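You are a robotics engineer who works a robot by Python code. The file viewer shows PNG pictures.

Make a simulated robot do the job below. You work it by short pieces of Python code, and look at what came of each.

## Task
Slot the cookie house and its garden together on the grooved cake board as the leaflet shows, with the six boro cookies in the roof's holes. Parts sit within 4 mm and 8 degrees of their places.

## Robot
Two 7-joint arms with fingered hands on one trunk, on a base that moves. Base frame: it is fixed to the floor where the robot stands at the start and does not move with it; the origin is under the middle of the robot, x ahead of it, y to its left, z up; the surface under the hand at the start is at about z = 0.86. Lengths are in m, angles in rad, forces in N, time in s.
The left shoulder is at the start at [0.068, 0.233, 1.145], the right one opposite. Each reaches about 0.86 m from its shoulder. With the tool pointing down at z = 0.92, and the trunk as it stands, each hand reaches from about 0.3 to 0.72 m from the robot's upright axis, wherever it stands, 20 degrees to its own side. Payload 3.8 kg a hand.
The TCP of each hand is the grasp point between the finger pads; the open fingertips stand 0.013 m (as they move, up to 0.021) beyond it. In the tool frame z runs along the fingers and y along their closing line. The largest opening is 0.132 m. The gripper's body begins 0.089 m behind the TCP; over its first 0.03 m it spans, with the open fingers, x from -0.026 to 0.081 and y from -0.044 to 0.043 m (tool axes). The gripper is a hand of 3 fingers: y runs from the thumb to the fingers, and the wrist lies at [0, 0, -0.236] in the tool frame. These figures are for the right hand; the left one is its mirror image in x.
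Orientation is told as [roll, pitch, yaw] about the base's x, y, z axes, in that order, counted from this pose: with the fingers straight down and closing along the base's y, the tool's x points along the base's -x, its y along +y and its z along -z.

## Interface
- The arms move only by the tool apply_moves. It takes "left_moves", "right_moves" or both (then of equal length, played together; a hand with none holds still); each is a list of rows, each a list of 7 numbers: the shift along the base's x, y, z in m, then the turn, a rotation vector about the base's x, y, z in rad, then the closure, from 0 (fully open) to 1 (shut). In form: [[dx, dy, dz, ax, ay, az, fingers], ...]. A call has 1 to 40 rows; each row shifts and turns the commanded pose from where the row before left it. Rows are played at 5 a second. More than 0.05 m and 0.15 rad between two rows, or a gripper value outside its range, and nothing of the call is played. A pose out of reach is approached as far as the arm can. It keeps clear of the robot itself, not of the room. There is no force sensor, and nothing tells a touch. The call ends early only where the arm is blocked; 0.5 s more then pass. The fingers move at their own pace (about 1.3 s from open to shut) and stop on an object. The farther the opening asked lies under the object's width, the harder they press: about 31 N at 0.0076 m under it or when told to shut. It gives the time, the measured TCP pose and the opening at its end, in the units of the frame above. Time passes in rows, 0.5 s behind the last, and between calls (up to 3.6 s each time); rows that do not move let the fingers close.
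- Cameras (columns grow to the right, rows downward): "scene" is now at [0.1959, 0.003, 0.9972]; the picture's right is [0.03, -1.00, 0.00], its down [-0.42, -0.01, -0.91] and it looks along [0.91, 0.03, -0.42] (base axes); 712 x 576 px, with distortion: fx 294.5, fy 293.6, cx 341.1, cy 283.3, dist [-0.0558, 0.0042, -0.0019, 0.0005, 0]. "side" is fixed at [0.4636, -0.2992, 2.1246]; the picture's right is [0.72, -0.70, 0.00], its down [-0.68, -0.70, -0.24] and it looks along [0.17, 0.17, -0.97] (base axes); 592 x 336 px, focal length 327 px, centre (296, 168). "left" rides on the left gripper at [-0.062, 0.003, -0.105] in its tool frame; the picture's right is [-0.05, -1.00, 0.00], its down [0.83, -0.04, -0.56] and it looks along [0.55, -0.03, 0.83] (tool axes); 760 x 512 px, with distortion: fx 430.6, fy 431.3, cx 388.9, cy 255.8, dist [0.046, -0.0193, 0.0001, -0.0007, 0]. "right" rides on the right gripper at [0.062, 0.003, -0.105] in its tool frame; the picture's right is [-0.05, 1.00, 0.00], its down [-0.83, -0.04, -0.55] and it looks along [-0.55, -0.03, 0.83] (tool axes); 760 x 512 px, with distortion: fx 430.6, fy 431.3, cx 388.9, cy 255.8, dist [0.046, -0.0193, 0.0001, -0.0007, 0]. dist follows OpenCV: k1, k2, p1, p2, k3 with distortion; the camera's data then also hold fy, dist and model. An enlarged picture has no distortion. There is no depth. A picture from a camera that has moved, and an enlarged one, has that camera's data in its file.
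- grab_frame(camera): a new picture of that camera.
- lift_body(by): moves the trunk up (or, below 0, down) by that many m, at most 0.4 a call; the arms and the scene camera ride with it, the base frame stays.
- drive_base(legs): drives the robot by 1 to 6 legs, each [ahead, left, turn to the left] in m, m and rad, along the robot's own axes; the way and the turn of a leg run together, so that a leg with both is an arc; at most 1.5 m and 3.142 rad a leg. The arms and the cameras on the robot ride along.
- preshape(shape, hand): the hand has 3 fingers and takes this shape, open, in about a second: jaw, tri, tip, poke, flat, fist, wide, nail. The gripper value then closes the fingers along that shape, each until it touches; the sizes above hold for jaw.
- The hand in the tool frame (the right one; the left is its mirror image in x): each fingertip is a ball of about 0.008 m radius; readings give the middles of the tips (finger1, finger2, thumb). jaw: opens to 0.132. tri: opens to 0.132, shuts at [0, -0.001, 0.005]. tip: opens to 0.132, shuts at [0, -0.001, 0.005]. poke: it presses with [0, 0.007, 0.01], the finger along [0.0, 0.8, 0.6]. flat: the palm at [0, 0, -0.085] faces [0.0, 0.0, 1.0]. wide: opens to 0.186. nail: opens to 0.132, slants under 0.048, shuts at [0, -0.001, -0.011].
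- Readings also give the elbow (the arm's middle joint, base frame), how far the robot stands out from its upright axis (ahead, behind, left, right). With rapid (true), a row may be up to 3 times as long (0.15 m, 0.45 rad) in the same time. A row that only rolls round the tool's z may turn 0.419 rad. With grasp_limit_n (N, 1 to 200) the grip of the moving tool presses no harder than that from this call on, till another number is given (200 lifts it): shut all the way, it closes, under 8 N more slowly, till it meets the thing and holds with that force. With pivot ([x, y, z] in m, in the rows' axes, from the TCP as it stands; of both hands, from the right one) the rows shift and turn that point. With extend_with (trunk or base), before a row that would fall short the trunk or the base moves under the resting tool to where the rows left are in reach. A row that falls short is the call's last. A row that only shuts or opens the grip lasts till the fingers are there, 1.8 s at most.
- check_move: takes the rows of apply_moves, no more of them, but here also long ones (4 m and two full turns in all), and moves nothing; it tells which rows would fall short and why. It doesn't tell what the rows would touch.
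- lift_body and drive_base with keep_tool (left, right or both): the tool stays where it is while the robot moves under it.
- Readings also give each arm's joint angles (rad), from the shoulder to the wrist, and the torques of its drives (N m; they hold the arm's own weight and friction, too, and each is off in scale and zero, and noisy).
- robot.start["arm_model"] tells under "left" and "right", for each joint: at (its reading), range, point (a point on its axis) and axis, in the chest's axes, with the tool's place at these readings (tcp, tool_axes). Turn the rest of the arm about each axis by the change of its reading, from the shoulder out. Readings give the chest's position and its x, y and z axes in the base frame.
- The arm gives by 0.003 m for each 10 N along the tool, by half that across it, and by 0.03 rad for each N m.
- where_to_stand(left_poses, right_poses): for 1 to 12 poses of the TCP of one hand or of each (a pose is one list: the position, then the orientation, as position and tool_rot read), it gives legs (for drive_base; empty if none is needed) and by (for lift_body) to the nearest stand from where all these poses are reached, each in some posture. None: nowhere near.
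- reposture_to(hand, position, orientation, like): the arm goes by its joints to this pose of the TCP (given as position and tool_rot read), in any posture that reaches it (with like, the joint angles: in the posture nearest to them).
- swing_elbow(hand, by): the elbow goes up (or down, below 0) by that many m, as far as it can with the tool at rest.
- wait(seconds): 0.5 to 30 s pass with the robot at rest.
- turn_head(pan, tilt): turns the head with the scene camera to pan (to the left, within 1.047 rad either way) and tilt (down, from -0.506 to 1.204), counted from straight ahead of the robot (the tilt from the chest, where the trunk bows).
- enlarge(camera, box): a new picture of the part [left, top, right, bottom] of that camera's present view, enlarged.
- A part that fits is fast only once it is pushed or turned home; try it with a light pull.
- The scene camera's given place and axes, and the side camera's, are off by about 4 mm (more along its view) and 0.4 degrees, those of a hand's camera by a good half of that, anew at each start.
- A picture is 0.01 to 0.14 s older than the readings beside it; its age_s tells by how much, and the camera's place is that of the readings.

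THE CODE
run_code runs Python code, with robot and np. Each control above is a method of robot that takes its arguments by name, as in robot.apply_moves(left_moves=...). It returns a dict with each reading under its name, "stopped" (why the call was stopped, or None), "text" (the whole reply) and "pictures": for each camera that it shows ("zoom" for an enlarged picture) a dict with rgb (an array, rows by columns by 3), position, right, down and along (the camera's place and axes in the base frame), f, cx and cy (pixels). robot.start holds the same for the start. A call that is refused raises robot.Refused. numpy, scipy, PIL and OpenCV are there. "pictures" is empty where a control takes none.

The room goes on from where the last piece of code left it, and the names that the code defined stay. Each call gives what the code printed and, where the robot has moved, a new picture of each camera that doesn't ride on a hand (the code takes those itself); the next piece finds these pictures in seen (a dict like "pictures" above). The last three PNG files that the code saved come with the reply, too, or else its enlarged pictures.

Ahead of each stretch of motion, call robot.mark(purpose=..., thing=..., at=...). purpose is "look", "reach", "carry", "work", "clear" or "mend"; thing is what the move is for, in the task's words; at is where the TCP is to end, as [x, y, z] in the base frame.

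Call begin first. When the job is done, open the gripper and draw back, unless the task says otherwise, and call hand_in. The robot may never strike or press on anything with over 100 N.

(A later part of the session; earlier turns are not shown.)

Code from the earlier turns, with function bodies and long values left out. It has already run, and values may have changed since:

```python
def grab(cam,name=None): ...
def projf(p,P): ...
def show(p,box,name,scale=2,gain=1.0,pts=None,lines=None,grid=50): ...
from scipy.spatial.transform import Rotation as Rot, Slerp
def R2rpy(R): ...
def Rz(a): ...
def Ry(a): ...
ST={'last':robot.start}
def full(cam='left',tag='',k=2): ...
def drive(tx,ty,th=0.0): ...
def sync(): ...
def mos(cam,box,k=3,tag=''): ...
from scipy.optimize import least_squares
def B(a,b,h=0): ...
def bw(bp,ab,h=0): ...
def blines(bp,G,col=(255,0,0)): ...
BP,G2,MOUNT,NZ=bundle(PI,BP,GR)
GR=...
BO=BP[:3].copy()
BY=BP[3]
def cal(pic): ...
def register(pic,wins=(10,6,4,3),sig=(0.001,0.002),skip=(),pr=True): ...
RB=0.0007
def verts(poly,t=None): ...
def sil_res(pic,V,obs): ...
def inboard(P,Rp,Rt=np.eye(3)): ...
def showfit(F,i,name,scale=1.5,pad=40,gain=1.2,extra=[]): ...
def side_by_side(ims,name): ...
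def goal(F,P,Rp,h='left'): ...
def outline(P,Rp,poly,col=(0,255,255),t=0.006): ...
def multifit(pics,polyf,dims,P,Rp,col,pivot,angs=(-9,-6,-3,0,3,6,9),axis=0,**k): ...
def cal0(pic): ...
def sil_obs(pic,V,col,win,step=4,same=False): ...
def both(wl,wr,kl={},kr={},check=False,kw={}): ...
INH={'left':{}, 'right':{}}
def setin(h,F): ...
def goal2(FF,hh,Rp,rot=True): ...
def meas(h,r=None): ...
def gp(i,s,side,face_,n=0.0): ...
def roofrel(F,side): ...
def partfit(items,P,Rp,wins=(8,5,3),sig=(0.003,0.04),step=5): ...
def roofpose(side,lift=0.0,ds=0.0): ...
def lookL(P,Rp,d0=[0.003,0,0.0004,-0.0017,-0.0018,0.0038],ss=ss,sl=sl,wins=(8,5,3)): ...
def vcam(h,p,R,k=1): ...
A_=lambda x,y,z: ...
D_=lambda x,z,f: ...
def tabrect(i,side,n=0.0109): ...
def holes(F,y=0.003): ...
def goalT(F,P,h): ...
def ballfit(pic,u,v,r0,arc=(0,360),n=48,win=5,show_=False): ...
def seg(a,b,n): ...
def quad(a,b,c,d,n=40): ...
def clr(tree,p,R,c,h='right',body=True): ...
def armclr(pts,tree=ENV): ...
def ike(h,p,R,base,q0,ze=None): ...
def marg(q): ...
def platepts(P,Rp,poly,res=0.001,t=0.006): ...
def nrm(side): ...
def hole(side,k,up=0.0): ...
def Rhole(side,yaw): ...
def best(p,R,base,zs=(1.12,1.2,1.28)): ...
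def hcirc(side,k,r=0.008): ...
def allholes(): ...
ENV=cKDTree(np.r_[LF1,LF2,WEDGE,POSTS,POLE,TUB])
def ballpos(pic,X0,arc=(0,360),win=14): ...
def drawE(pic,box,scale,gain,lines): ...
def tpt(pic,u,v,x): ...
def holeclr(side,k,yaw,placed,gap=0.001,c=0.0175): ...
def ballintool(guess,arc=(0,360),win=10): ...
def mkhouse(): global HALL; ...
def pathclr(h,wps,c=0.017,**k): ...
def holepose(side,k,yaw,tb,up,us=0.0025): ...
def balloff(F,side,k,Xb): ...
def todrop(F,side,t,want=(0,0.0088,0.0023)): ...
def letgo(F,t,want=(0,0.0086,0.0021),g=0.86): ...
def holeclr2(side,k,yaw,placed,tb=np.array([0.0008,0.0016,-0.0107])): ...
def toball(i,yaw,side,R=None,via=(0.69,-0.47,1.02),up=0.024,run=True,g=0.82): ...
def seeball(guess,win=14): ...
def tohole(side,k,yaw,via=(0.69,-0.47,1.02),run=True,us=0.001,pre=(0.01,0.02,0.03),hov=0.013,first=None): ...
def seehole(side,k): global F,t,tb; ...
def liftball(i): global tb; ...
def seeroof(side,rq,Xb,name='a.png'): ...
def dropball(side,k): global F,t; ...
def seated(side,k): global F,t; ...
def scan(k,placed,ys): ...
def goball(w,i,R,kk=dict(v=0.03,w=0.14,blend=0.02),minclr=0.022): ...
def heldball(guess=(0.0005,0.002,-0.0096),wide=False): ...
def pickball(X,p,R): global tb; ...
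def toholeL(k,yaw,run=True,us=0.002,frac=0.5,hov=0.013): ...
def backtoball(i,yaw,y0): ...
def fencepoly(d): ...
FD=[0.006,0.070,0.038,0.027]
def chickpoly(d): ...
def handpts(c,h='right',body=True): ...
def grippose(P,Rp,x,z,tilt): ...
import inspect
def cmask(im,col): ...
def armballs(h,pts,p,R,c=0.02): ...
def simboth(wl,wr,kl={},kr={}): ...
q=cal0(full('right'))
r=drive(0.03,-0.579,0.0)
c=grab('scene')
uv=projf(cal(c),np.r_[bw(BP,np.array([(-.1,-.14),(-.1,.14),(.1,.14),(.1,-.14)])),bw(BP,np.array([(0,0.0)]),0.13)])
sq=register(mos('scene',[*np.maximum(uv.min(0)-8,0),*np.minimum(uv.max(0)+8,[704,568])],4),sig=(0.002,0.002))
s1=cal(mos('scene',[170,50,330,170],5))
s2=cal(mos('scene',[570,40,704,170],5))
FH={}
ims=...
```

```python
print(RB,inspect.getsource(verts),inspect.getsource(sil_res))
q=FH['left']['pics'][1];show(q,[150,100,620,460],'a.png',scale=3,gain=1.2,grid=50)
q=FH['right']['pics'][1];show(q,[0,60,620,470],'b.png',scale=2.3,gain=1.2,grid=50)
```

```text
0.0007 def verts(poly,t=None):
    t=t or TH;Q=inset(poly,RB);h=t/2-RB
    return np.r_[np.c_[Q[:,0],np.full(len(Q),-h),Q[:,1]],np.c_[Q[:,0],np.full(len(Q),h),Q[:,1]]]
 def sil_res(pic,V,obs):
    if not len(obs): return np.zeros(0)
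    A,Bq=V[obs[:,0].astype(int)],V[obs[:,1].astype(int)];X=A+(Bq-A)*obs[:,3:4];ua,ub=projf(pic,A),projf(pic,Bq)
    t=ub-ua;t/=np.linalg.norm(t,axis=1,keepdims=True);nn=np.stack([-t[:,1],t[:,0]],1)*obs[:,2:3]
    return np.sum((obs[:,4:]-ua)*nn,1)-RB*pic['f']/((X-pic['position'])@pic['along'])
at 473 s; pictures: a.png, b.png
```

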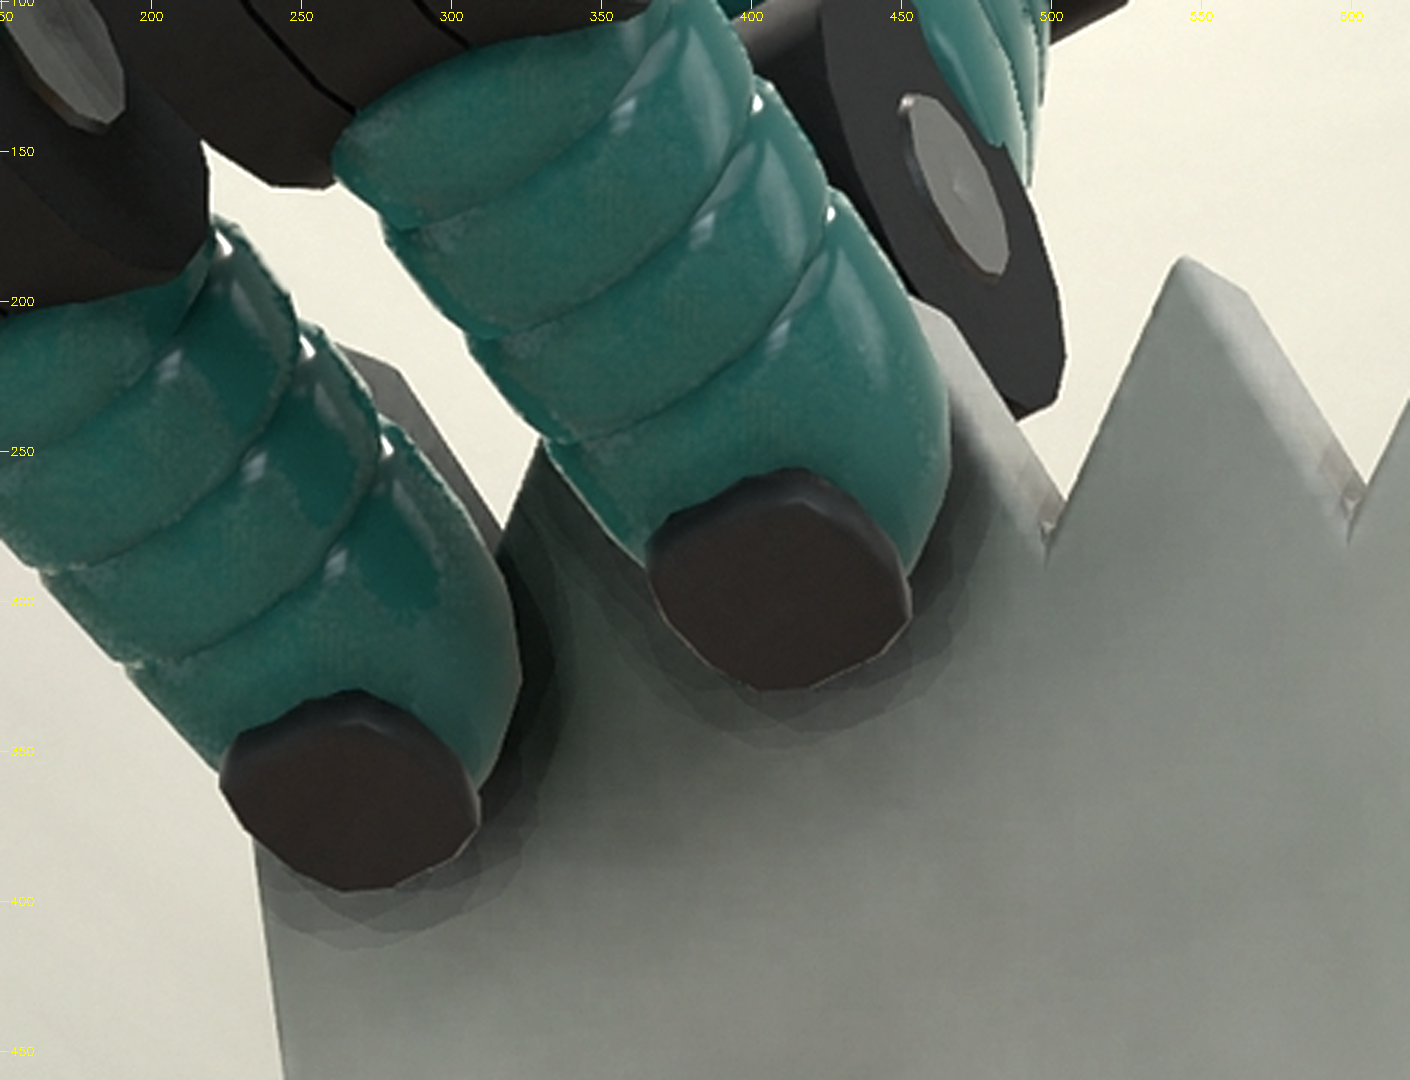

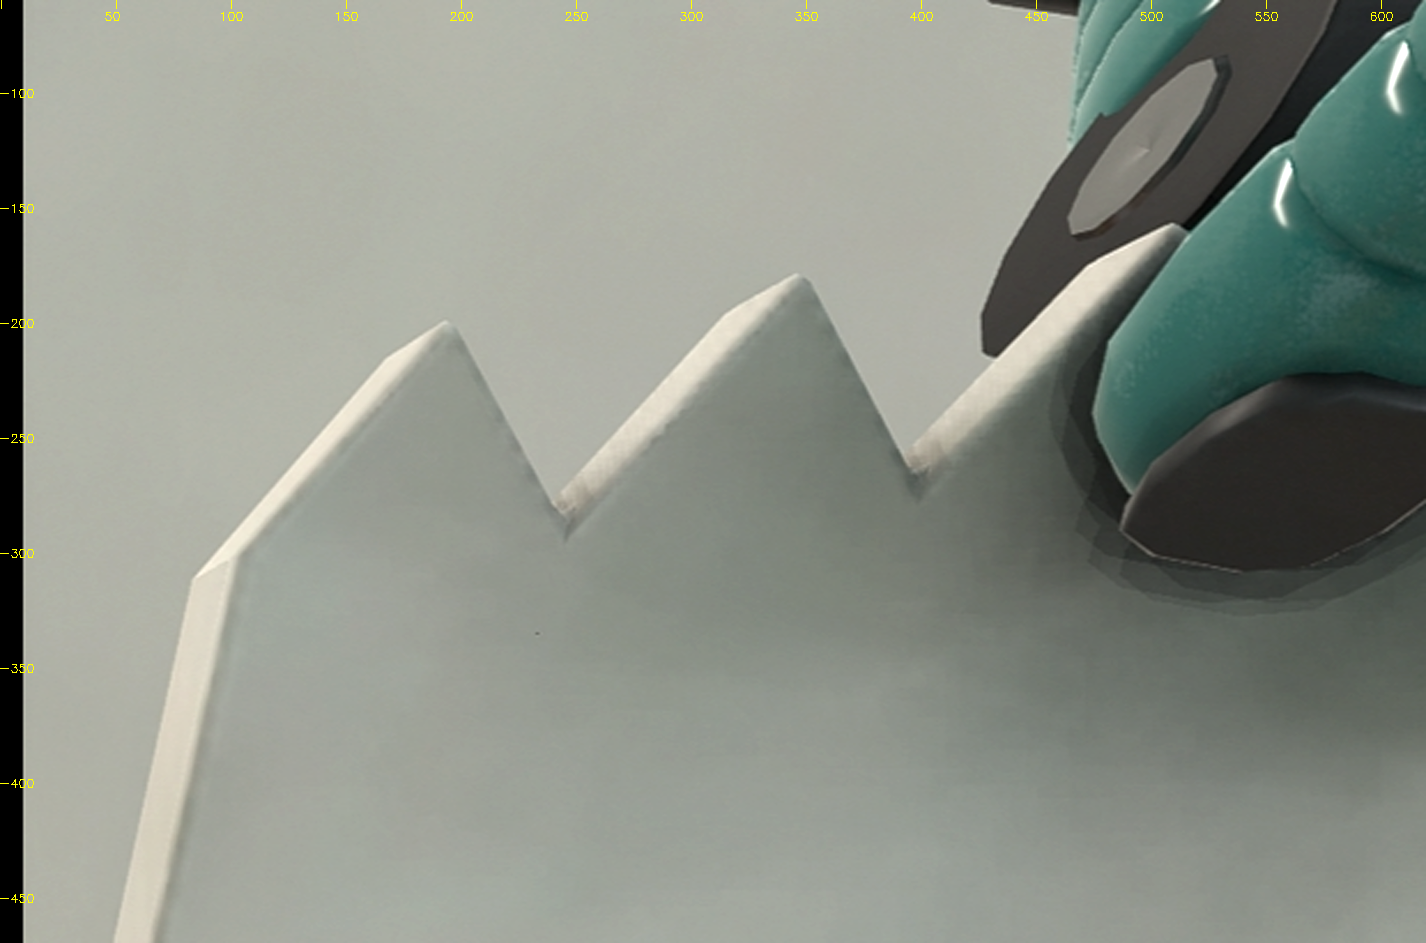

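```python
def fit6(pics,polyf,dims,P,Rp,col,S6,wins=(12,8,5,3),dsig=None,ok=None):
    """like fitpart, with a prior per axis in the part's frame"""
    dims=np.array(dims,float);ds=np.full(len(dims),1e-7) if dsig is None else np.array(dsig,float);S_=np.r_[S6,ds];x=np.zeros(len(S_))
    def Vw(x):
        d=dims+x[6:];return P+Rp@x[:3]+verts(polyf(d),d[0])@(Rp@Rot.from_rotvec(x[3:6]).as_matrix()).T
    for w in wins:
        O=[sil_obs(q,Vw(x),col,w) for q in pics]
        if ok: O=[o[[bool(ok(i,r_)) for r_ in o]] if len(o) else o for i,o in enumerate(O)]
        s=least_squares(lambda y:np.concatenate([sil_res(q,Vw(y*S_),o)/max(0.5,w/5) for q,o in zip(pics,O)]+[3*y]),x/S_,loss='cauchy' if w<6 else 'soft_l1');x=s.x*S_
    res=[sil_res(q,Vw(x),o) for q,o in zip(pics,O)]
    print('fit n',[len(o) for o in O],'med',[round(float(np.median(abs(r))),2) if len(r) else None for r in res],'x mm',(x[:3]*1000).round(2),'deg',np.degrees(x[3:6]).round(2),'dims',((dims+x[6:])*1000).round(2))
    return dict(P=P+Rp@x[:3],R=Rp@Rot.from_rotvec(x[3:6]).as_matrix(),dims=dims+x[6:],O=O,V=[Vw(x)]*len(pics),pics=pics,res=res)
F=FH['left'];q=F['pics'][1]
F1=fit6([q],fencepoly,FD,F['P'],F['R'],'white',[0.003,0.005,0.003,0.02,0.05,0.03],dsig=[1e-7,1e-7,0.003,0.003],wins=(8,6,4,3,2))
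showfit(F1,0,'a.png',2)
ims=[]
for h in('left','right'):
    p,R=meas(h);hq=FH[h]['pics'][0];P=p+R@INH[h]['t'];Rq=R@INH[h]['R']
    Rd=Rot.from_rotvec(Rq[:,0]*np.radians(-3)).as_matrix();pv=p+R@[0,0,0.004]
    F=fit6([hq],fencepoly,F1['dims'],pv+Rd@(P-pv),Rd@Rq,'white',[0.0005,0.003,0.0005,0.08,0.003,0.04],wins=(14,10,7,5,3));FH[h+'1']=F
    print(h,'change',(Rq.T@(F['P']-P)*1000).round(1),np.degrees(Rot.from_matrix(Rq.T@F['R']).as_rotvec()).round(1),'in board',inboard(F['P'],F['R'],Rz(np.pi/2)))
    ims.append(showfit(F,0,None,2))
side_by_side(ims,'b.png')
```

```text
fit n [207] med [0.28] x mm [ 1.49 -3.43  0.33] deg [-0.73  0.3   0.93] dims [ 6.   70.   38.26 28.07]
fit n [229] med [0.73] x mm [-1.34  1.94 -0.66] deg [ 0.04  0.   -0.51] dims [ 6.   70.   38.26 28.07]
left change [-1.3  0.5 -0.6] [-3.  -0.  -0.5] in board (array([-150.72,  112.72,  139.15]), array([ 0.11, -2.97, -1.39]))
fit n [162] med [0.4] x mm [ 2.41 -1.26 -2.32] deg [-0.28  0.03 -1.31] dims [ 6.   70.   38.26 28.07]
right change [ 2.4 -2.8 -2.3] [-3.3 -0.  -1.3] in board (array([-132.75,  -96.33,  139.08]), array([-0.05, -3.28, -2.08]))
at 473 s; pictures: a.png, b.png
```

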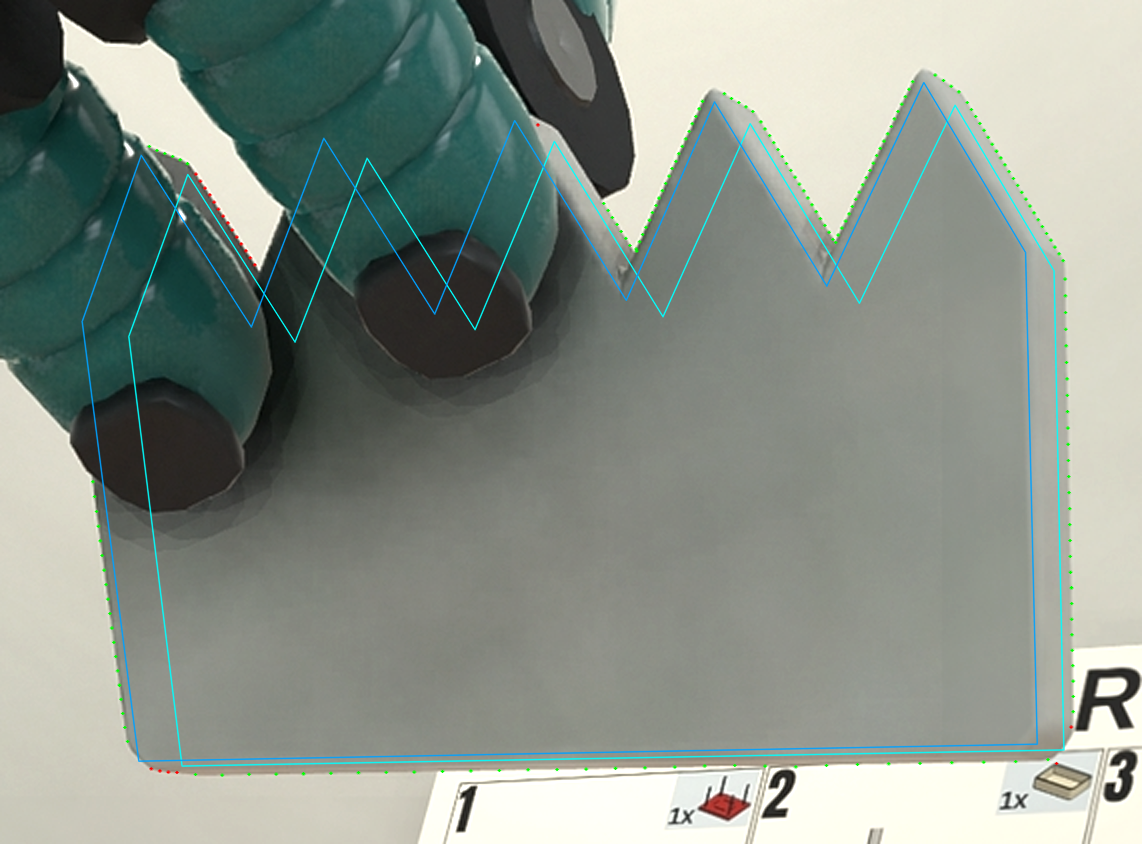

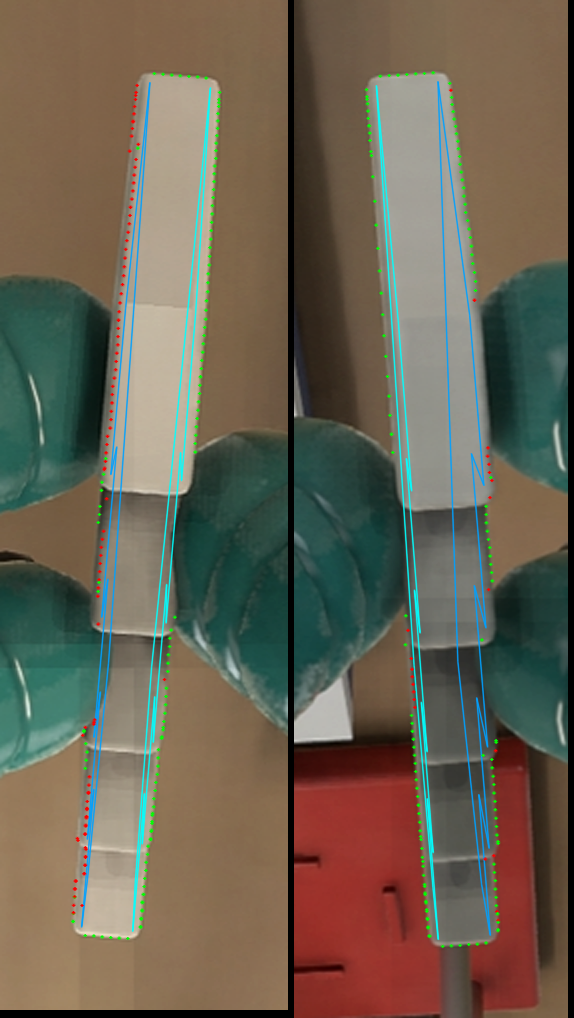

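```python
FD=[0.006,0.070,0.0382,0.028]
for h in('left','right'): setin(h,FH[h+'1'])
TG={'left':(-0.078,0.068),'right':(-0.078,-0.068)};print({k:np.array(v)*1000 for k,v in GR.items()})
RT1=Rz(BY)@Ry(np.radians(-0.7))@Rz(np.pi/2)
W={}
for h in TG:
    for hh in (0.03,0.008,0.0,-0.0095):
        p,R=goal(FH[h+'1'],B(*TG[h],hh),RT1,h);print(h,hh,p,R2rpy(R),'house clr shut/open %.1f %.1f'%(clr(HALL,p,R,0.0095,h)*1000,clr(HALL,p,R,0.0135,h)*1000),'env %.0f'%(clr(ENV,p,R,0.01,h)*1000))
    p,R=goal(FH[h+'1'],B(*TG[h],0.008),RT1,h);s=1 if h=='left' else -1
    W[h]=[(p+Rz(BY)@[-0.02,0.0,0.065],R),(p,R)]
    pathclr(h,W[h],c=0.0095,v=0.025)
simboth(W['left'],W['right'],dict(v=0.025),dict(v=0.025));r=both(W['left'],W['right'],dict(v=0.025),dict(v=0.025),check=True)
```

```text
{'wl': array([-28.75,  88.75,  39.65,  46.35]), 'wr': array([-28.75,  88.75, -46.35, -39.65]), 'tl': array([ 23.25,  76.75, 103.65, 110.35]), 'tr': array([  23.25,   76.75, -110.35, -103.65]), 'door': array([-26.35, -19.65, -14.75,  14.75]), 'chick': array([ -33.35,  -26.65, -112.75,  -87.25]), 'fl': array([-81.35, -74.65,  32.25, 103.75]), 'fr': array([ -81.35,  -74.65, -103.75,  -32.25]), 'out': array([-100.,  100., -140.,  140.])}
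left 0.03 [ 0.4844 -0.4891  0.9503] [0.0412 0.2817 1.5386] house clr shut/open 28.5 25.3 env 54
left 0.008 [ 0.4844 -0.4891  0.9283] [0.0412 0.2817 1.5386] house clr shut/open 16.5 13.8 env 40
left 0.0 [ 0.4844 -0.4891  0.9203] [0.0412 0.2817 1.5386] house clr shut/open 12.5 10.1 env 36
left -0.0095 [ 0.4844 -0.4891  0.9108] [0.0412 0.2817 1.5386] house clr shut/open 8.8 7.1 env 32
9 rows; hand clr 0.040 arm clr 0.144 margin 0.40 [ 1.93  1.1  -1.47  1.89 -1.26  1.18  1.11] [ 0.361 -0.16   1.197]
  house/balls [154 136 113  90  69  51  34  21  17]
right 0.03 [ 0.4746 -0.6574  0.9516] [ 0.0469 -0.281   1.5312] house clr shut/open 27.4 24.2 env 116
right 0.008 [ 0.4746 -0.6574  0.9296] [ 0.0469 -0.281   1.5312] house clr shut/open 15.2 12.3 env 116
right 0.0 [ 0.4746 -0.6574  0.9216] [ 0.0469 -0.281   1.5312] house clr shut/open 10.6 8.2 env 116
right -0.0095 [ 0.4746 -0.6574  0.9121] [ 0.0469 -0.281   1.5312] house clr shut/open 6.2 4.1 env 116
8 rows; hand clr 0.116 arm clr 0.129 margin 0.40 [ 1.57  1.04 -0.98  1.96  1.68 -1.46 -1.86] [ 0.362 -0.993  1.113]
  house/balls [135 117  93  71  52  34  20  15]
9 arm-arm [185 170 151 134 123 119 118 117 117] margins {'left': np.float64(0.40325907197170885), 'right': np.float64(0.39586138201518617)} env {'left': np.float64(0.039769880532409096), 'right': np.float64(0.11636780800321463)} elbows [array([ 0.36, -0.16,  1.2 ]), array([ 0.36, -0.99,  1.11])]
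9 every row is in reach
left fingertips at the last pose, as now bent (base frame): [[0.478, -0.48, 0.922], [0.476, -0.503, 0.929], [0.496, -0.492, 0.926]]
right fingertips at the last pose, as now bent (base frame): [[0.465, -0.668, 0.921], [0.466, -0.645, 0.928], [0.486, -0.658, 0.924]]
at 473 s; pictures: scene, side
```

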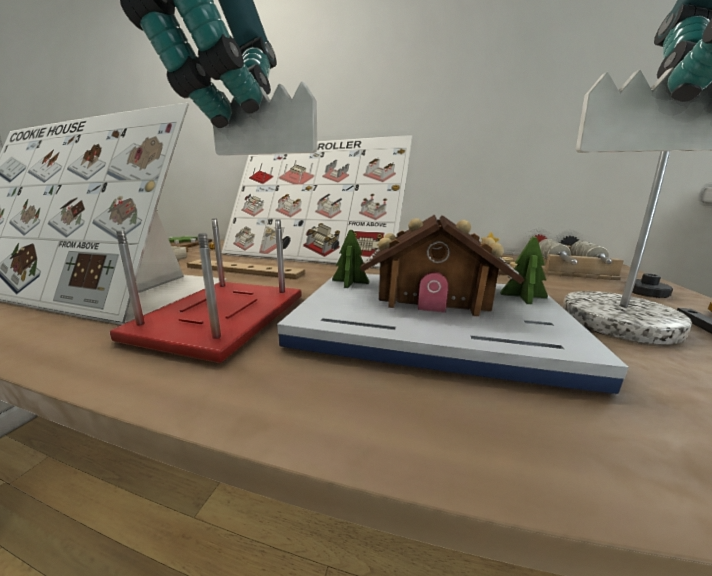

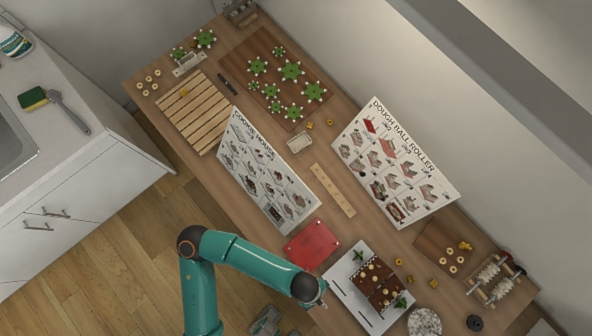

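```python
r=both(W['left'],W['right'],dict(v=0.022),dict(v=0.022))
print(r['right_fingertips'],r['left_fingertips'])
sq=register(mos('scene',[268,215,636,400],5),sig=(0.002,0.002));HQ={};L=blines(BP,GR);ims=[]
for h in TG:
    p,R=meas(h);P=p+R@INH[h]['t'];Rq=R@INH[h]['R'];print(h,inboard(P,Rq,Rz(np.pi/2)));ol=outline(P,Rq,fencepoly(FD));L+=ol
    HQ[h]=register(full(h),sig=(0.002,0.002),wins=(14,10,6,4,3));ims.append(show(HQ[h],[350,0,1150,1000],None,scale=1,lines=blines(BP,GR)+ol))
side_by_side(ims,'b.png')
show(sq,[0,0,sq['rgb'].shape[1],sq['rgb'].shape[0]],'a.png',scale=0.85,lines=L,grid=100)
```

```text
t 475.8 stopped None base [0.0294, -0.5719, 0.006]
left [ 0.4847 -0.492   0.9297] [0.034, 0.279, 1.527] w 0.0055 err mm [ 0.3 -2.9  1.4] rot [ 0.002 -0.007 -0.01 ] elbow [0.3653, -0.1616, 1.2034] q [1.944, 1.107, -1.492, 1.909, -1.255, 1.159, 1.108]
right [ 0.4735 -0.6582  0.9284] [0.056, -0.278, 1.522] w 0.0031 err mm [-1.1 -0.8 -1.2] rot [-0.003  0.009 -0.007] elbow [0.362, -0.995, 1.1142] q [1.578, 1.04, -1.004, 1.958, 1.686, -1.452, -1.845]
[[0.0122, 0.0091, 0.0055], [-0.0117, 0.0085, 0.0043], [-0.0005, -0.0111, 0.0038]] [[-0.0112, 0.0078, 0.0041], [0.0115, 0.0085, 0.0037], [0.0001, -0.0103, 0.0035]]
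reg scene [ 0.  -0.1  0.2 -0.2 -0.1 -0.1] 171 0.1
left (array([-79.04,  67.  ,   9.2 ]), array([-0.01, -0.74, -0.25]))
reg left [ 2.5  0.5  0.7 -1.6  1.5 -0.7] 103 0.11
right (array([-79.12, -69.22,   7.74]), array([ 0.2 , -0.65,  0.06]))
reg right [-0.8  2.2  1.  -0.   1.8  1.7] 149 0.16
at 476 s; pictures: scene, side, b.png, a.png
```

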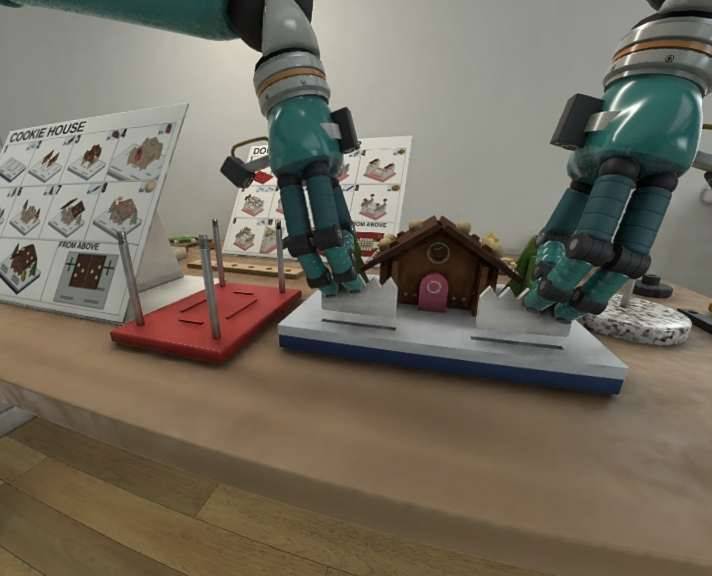

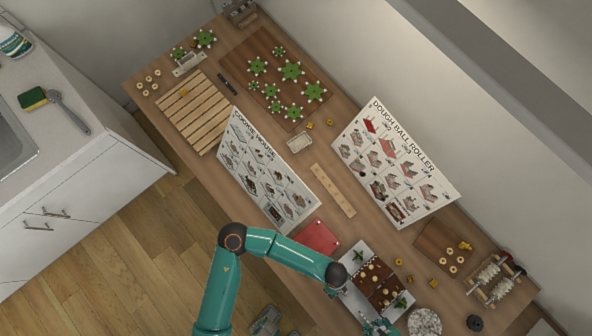

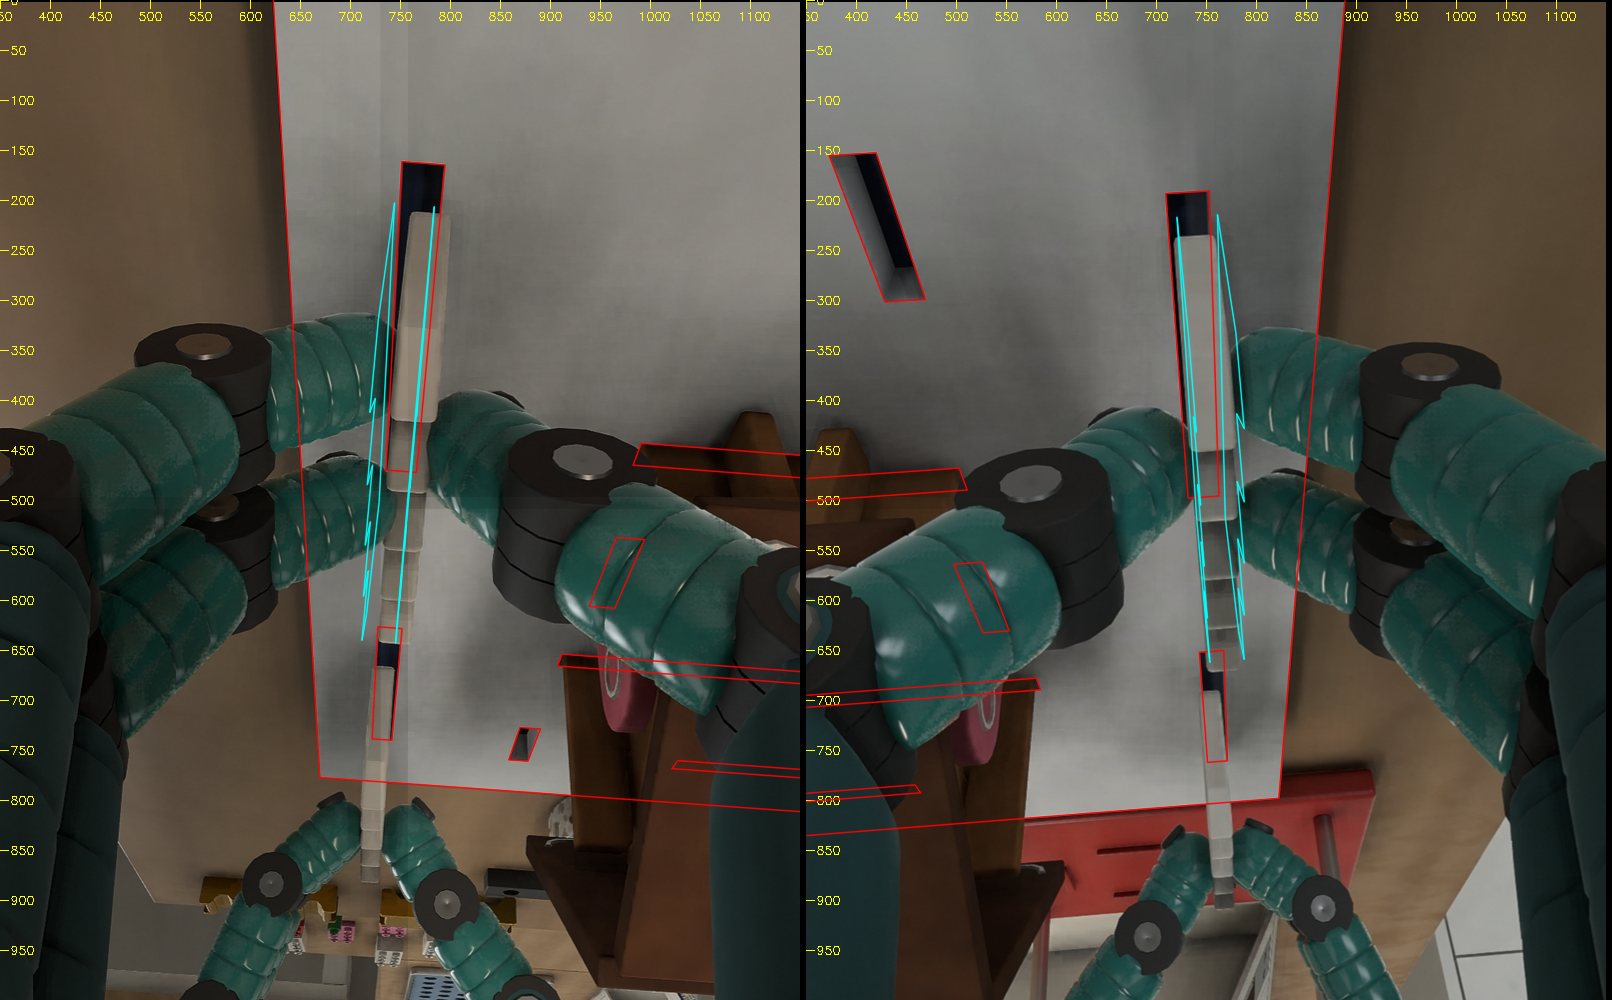

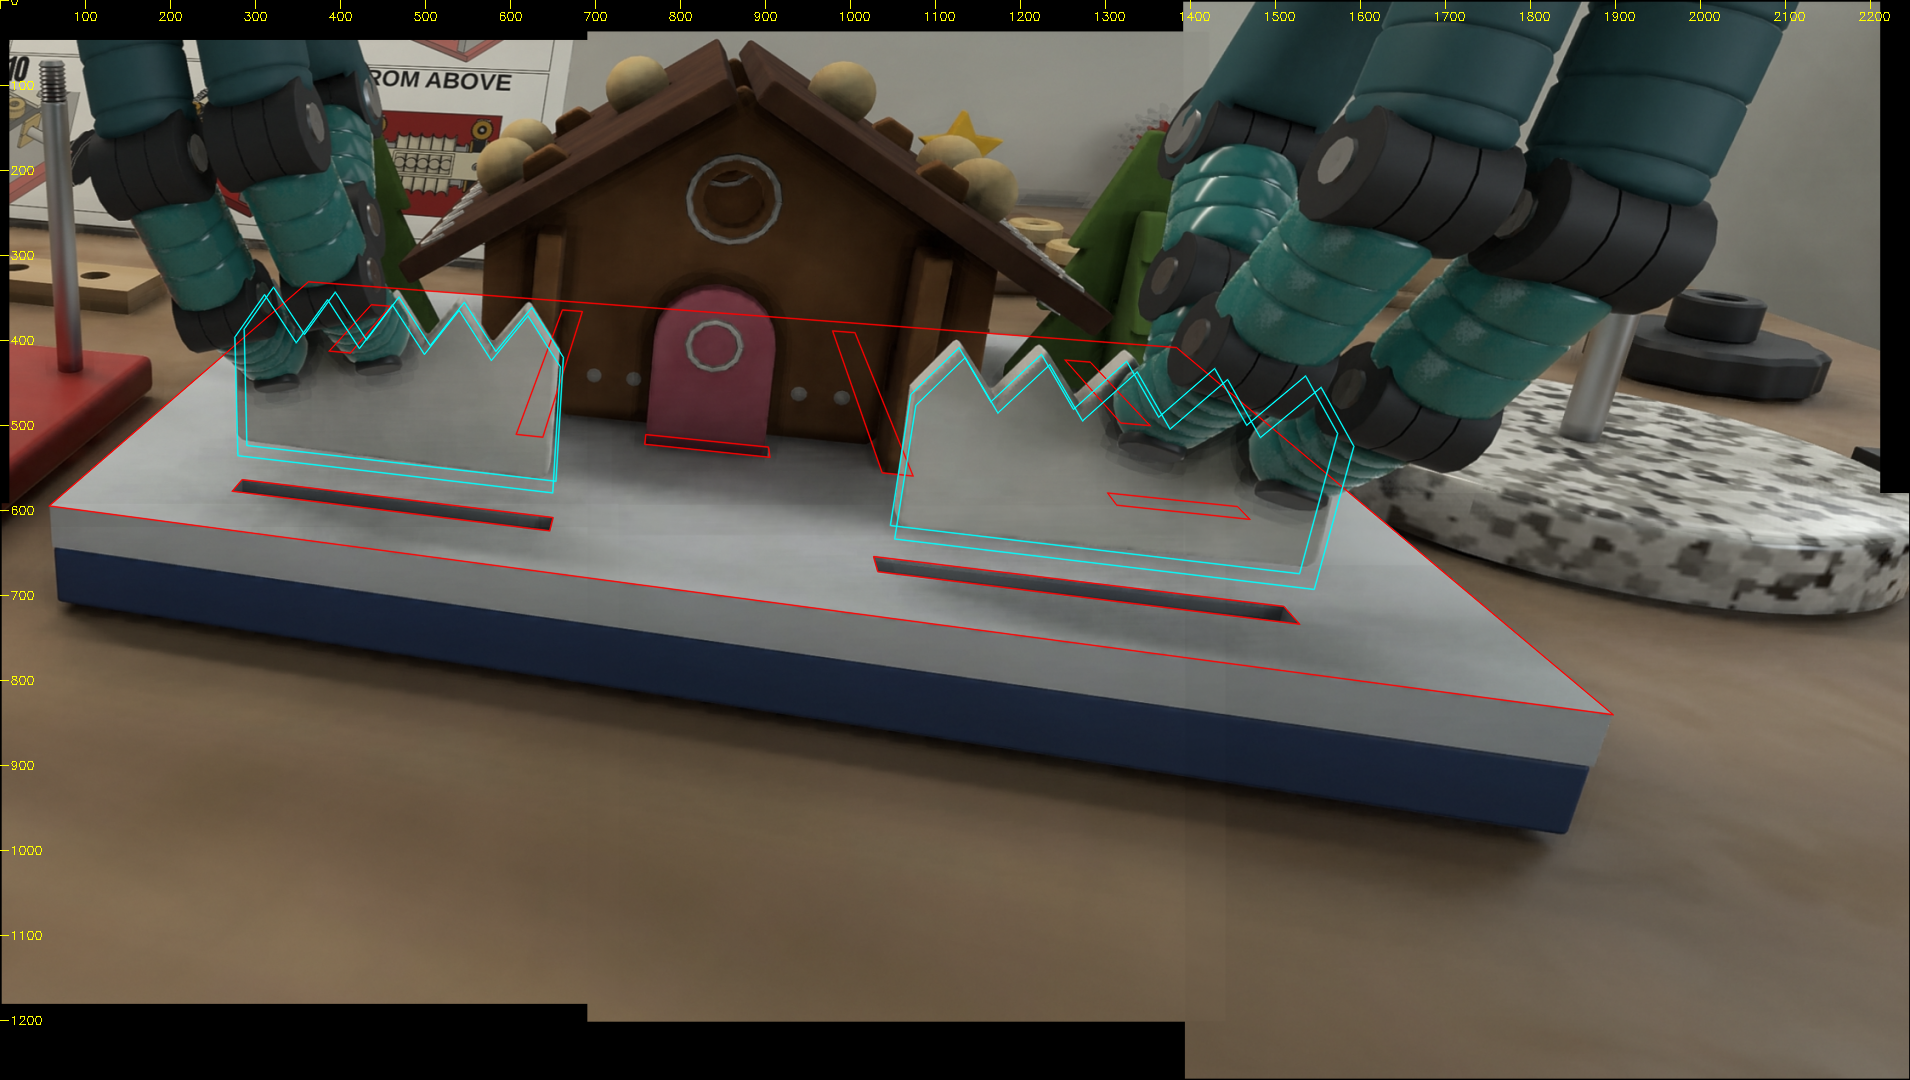

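```python
def carry_fit(F,qa,qb):
    A=np.array([qa['right'],qa['down'],qa['along']]).T;Bm=np.array([qb['right'],qb['down'],qb['along']]).T;T=Bm@A.T
    return qb['position']+T@(F['P']-qa['position']),T@F['R']
FF={}
for h,o in(('left','right'),('right','left')):
    P,Rq=carry_fit(FH[h+'1'],FH[h+'1']['pics'][0],HQ[h]);print(h,'from own camera',inboard(P,Rq,Rz(np.pi/2)))
    old=dict(FH[h+'1']['pics'][0]);old.update({k:HQ[h][k] for k in('position','right','down','along')})
    F=fit6([sq],fencepoly,FD,P,Rq,'white',[0.003,0.0003,0.003,0.003,0.03,0.003],wins=(14,10,7,5,3))
    F=fit6([HQ[h],old,sq,HQ[o]],fencepoly,FD,F['P'],F['R'],'white',[0.002,0.002,0.002,0.03,0.02,0.02],wins=(6,4,3));FF[h]=F
    print(h,inboard(F['P'],F['R'],Rz(np.pi/2)))
    side_by_side([showfit(F,0,None,1.7,gain=1.5),showfit(F,1,None,1.7,gain=1.5),showfit(F,3,None,2.8,gain=1.5,pad=30),showfit(F,2,None,1.6 if h=='right' else 2.1,gain=1.4)],'a.png' if h=='left' else 'b.png')
```

```text
left from own camera (array([-76.3 ,  66.14,   9.14]), array([-0.09, -0.77, -0.15]))
fit n [165] med [0.15] x mm [ 2.37 -0.67  1.71] deg [-1.7  -1.13  0.01] dims [ 6.  70.  38.2 28. ]
fit n [200, 203, 168, 160] med [0.33, 0.42, 0.38, 0.26] x mm [-0.05  0.69 -0.03] deg [1.65 0.13 0.07] dims [ 6.  70.  38.2 28. ]
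left (array([-76.34,  68.45,  10.8 ]), array([ 0.91, -0.82, -0.06]))
right from own camera (array([-78.51, -67.  ,   8.72]), array([ 0.2 , -0.5 ,  0.08]))
fit n [182] med [0.22] x mm [-2.4  -0.49  1.82] deg [-0.91  1.22  0.07] dims [ 6.  70.  38.2 28. ]
fit n [204, 206, 177, 184] med [0.29, 0.65, 0.27, 1.26] x mm [ 0.1   0.57 -0.05] deg [ 1.26 -0.16  0.29] dims [ 6.  70.  38.2 28. ]
right (array([-78.61, -69.31,  10.46]), array([-0.86, -0.16,  0.43]))
at 476 s; pictures: a.png, b.png
```

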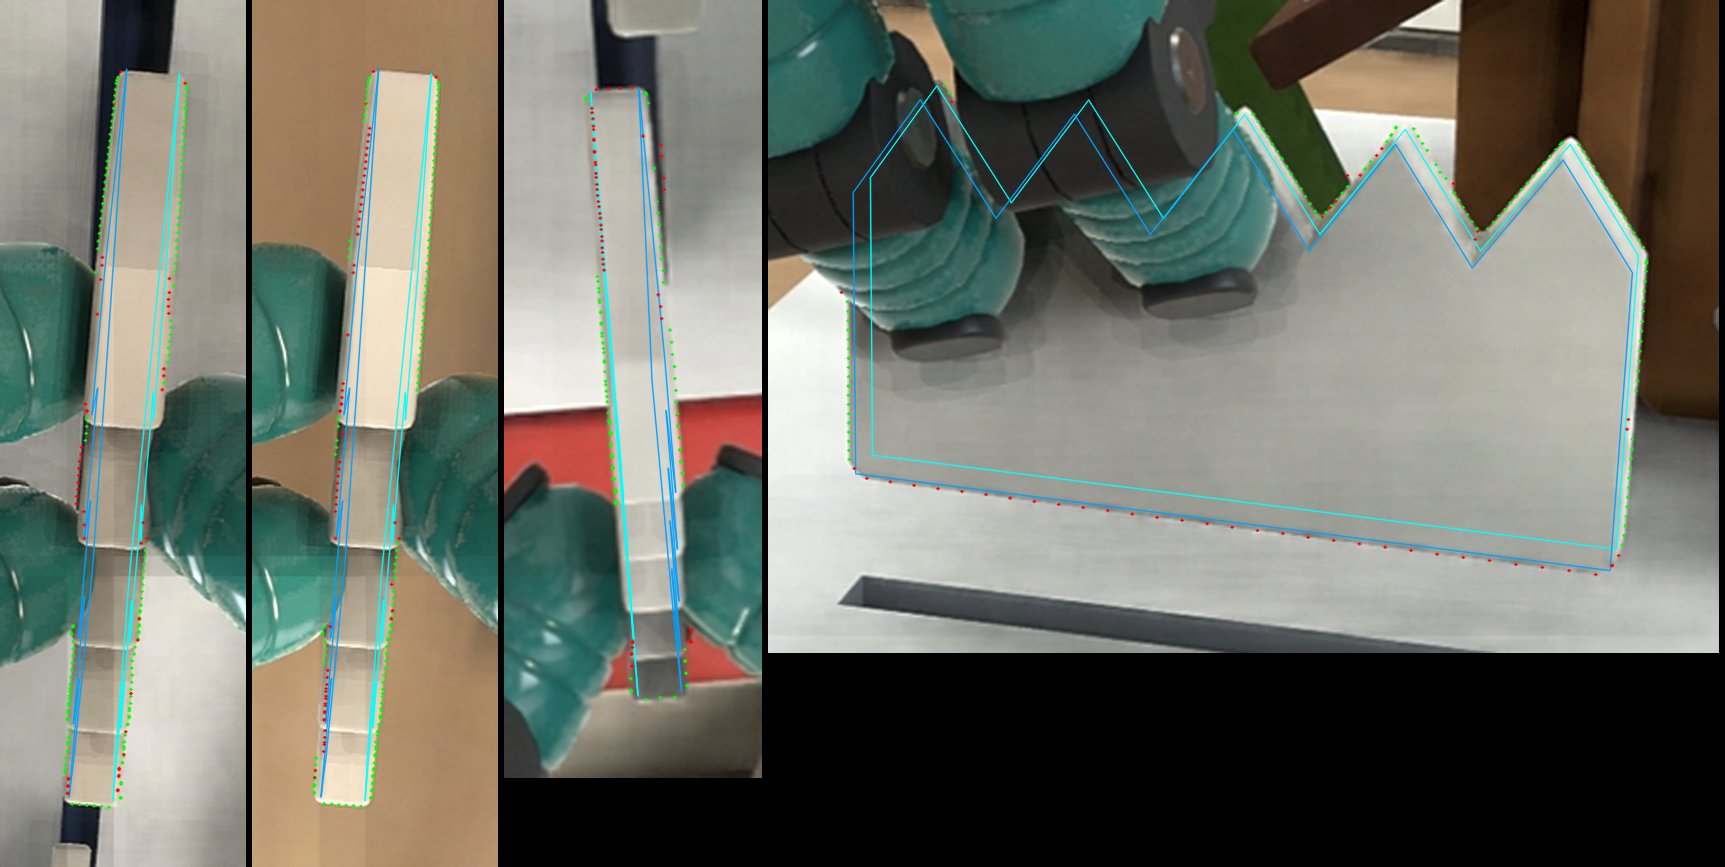

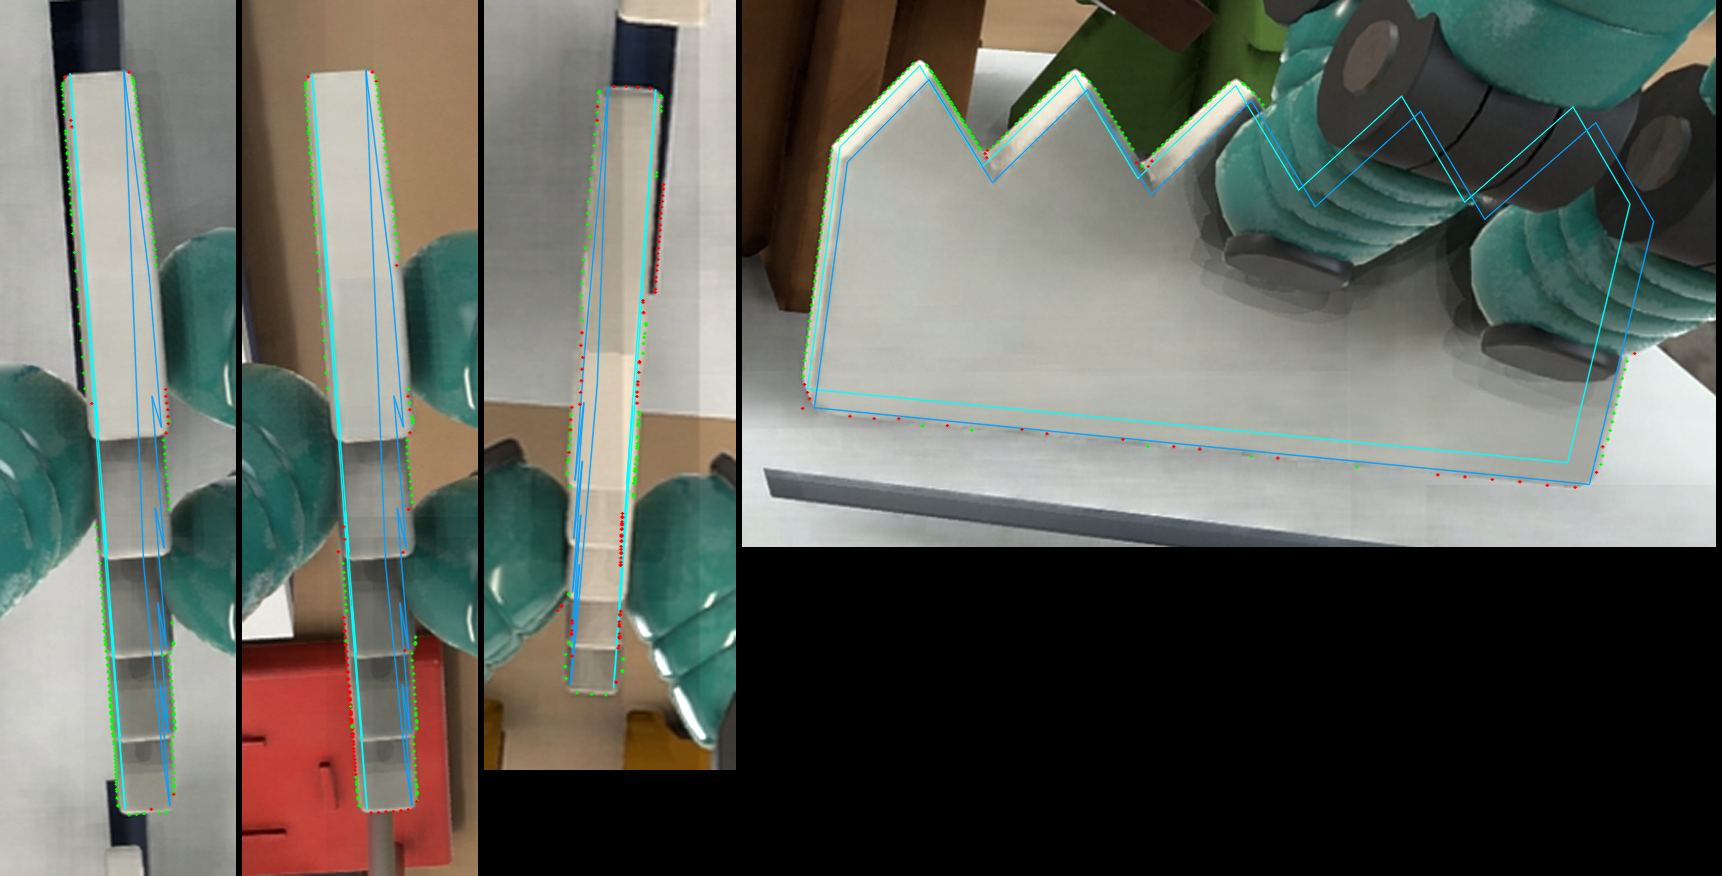

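```python
for h in FF: setin(h,FF[h])
RT0={'left':Rz(BY)@Ry(np.radians(-0.5))@Rz(np.pi/2),'right':Rz(BY)@Ry(np.radians(-0.2))@Rz(np.pi/2)}
g=goal2(FF,0.0025,RT0);k=dict(v=0.004,w=0.01,blend=0.0005)
OLD={h:(FF[h],HQ[h]) for h in FF}
r=both([g['left']],[g['right']],k,k)
def lookf(zmin=None,names=('a.png','b.png')):
    sq=register(mos('scene',[268,215,636,400],5),sig=(0.002,0.002));HQ={h:register(full(h),sig=(0.002,0.002),wins=(14,10,6,4,3)) for h in TG};out={}
    if zmin is not None:
        for q in[sq,*HQ.values()]: q['zmin']=BO[2]+zmin
    for (h,o),nm in zip((('left','right'),('right','left')),names):
        P,Rq=carry_fit(*OLD[h],HQ[h]);print(h,'from own camera',inboard(P,Rq,Rz(np.pi/2)))
        F=fit6([HQ[h],sq,HQ[o]],fencepoly,FD,P,Rq,'white',[0.002,0.002,0.002,0.03,0.02,0.02],wins=(6,4,3));out[h]=F
        print(h,inboard(F['P'],F['R'],Rz(np.pi/2)))
        side_by_side([showfit(F,0,None,1.7,gain=1.5),showfit(F,2,None,2.8,gain=1.5,pad=30),showfit(F,1,None,1.8 if h=='right' else 2.3,gain=1.4)],nm)
    return out,HQ,sq
FF,HQ,sq=lookf()
```

```text
t 477.0 stopped None base [0.0294, -0.5719, 0.006]
left [ 0.485  -0.4904  0.9206] [0.042, 0.289, 1.529] w 0.005 err mm [ 2.2 -1.4  0.9] rot [ 0.008 -0.005 -0.011] elbow [0.3632, -0.1604, 1.196] q [1.923, 1.108, -1.496, 1.913, -1.262, 1.14, 1.101]
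right [ 0.4744 -0.6583  0.9206] [0.053, -0.289, 1.515] w 0.0033 err mm [-0.8 -1.7 -0.8] rot [-0.007  0.007 -0.007] elbow [0.3616, -0.9987, 1.1107] q [1.557, 1.04, -1.007, 1.965, 1.663, -1.428, -1.841]
reg scene [ 0.3 -0.2  0.2 -0.7 -0.3  0.3] 172 0.12
reg left [ 1.5  1.5 -0.1  1.3 -0.1 -0.5] 69 0.1
reg right [-2.2  3.7  0.3 -1.3  3.7  0.3] 131 0.29
left from own camera (array([-77.43,  68.42,   2.94]), array([ 0.28, -0.56, -0.05]))
fit n [228, 149, 123] med [0.39, 0.24, 0.88] x mm [-0.97 -0.09  0.33] deg [0.16 1.75 1.55] dims [ 6.  70.  38.2 28. ]
left (array([-77.34,  67.45,   3.26]), array([-1.48, -0.4 ,  1.49]))
right from own camera (array([-77.3 , -68.13,   2.9 ]), array([-0.24, -0.42,  0.03]))
fit n [161, 167, 166] med [0.57, 0.3, 0.56] x mm [-0.15 -0.43  0.36] deg [-0.86  0.02  0.21] dims [ 6.  70.  38.2 28. ]
right (array([-76.88, -68.28,   3.27]), array([-0.25, -1.28,  0.23]))
at 477 s; pictures: scene, side, a.png, b.png
```

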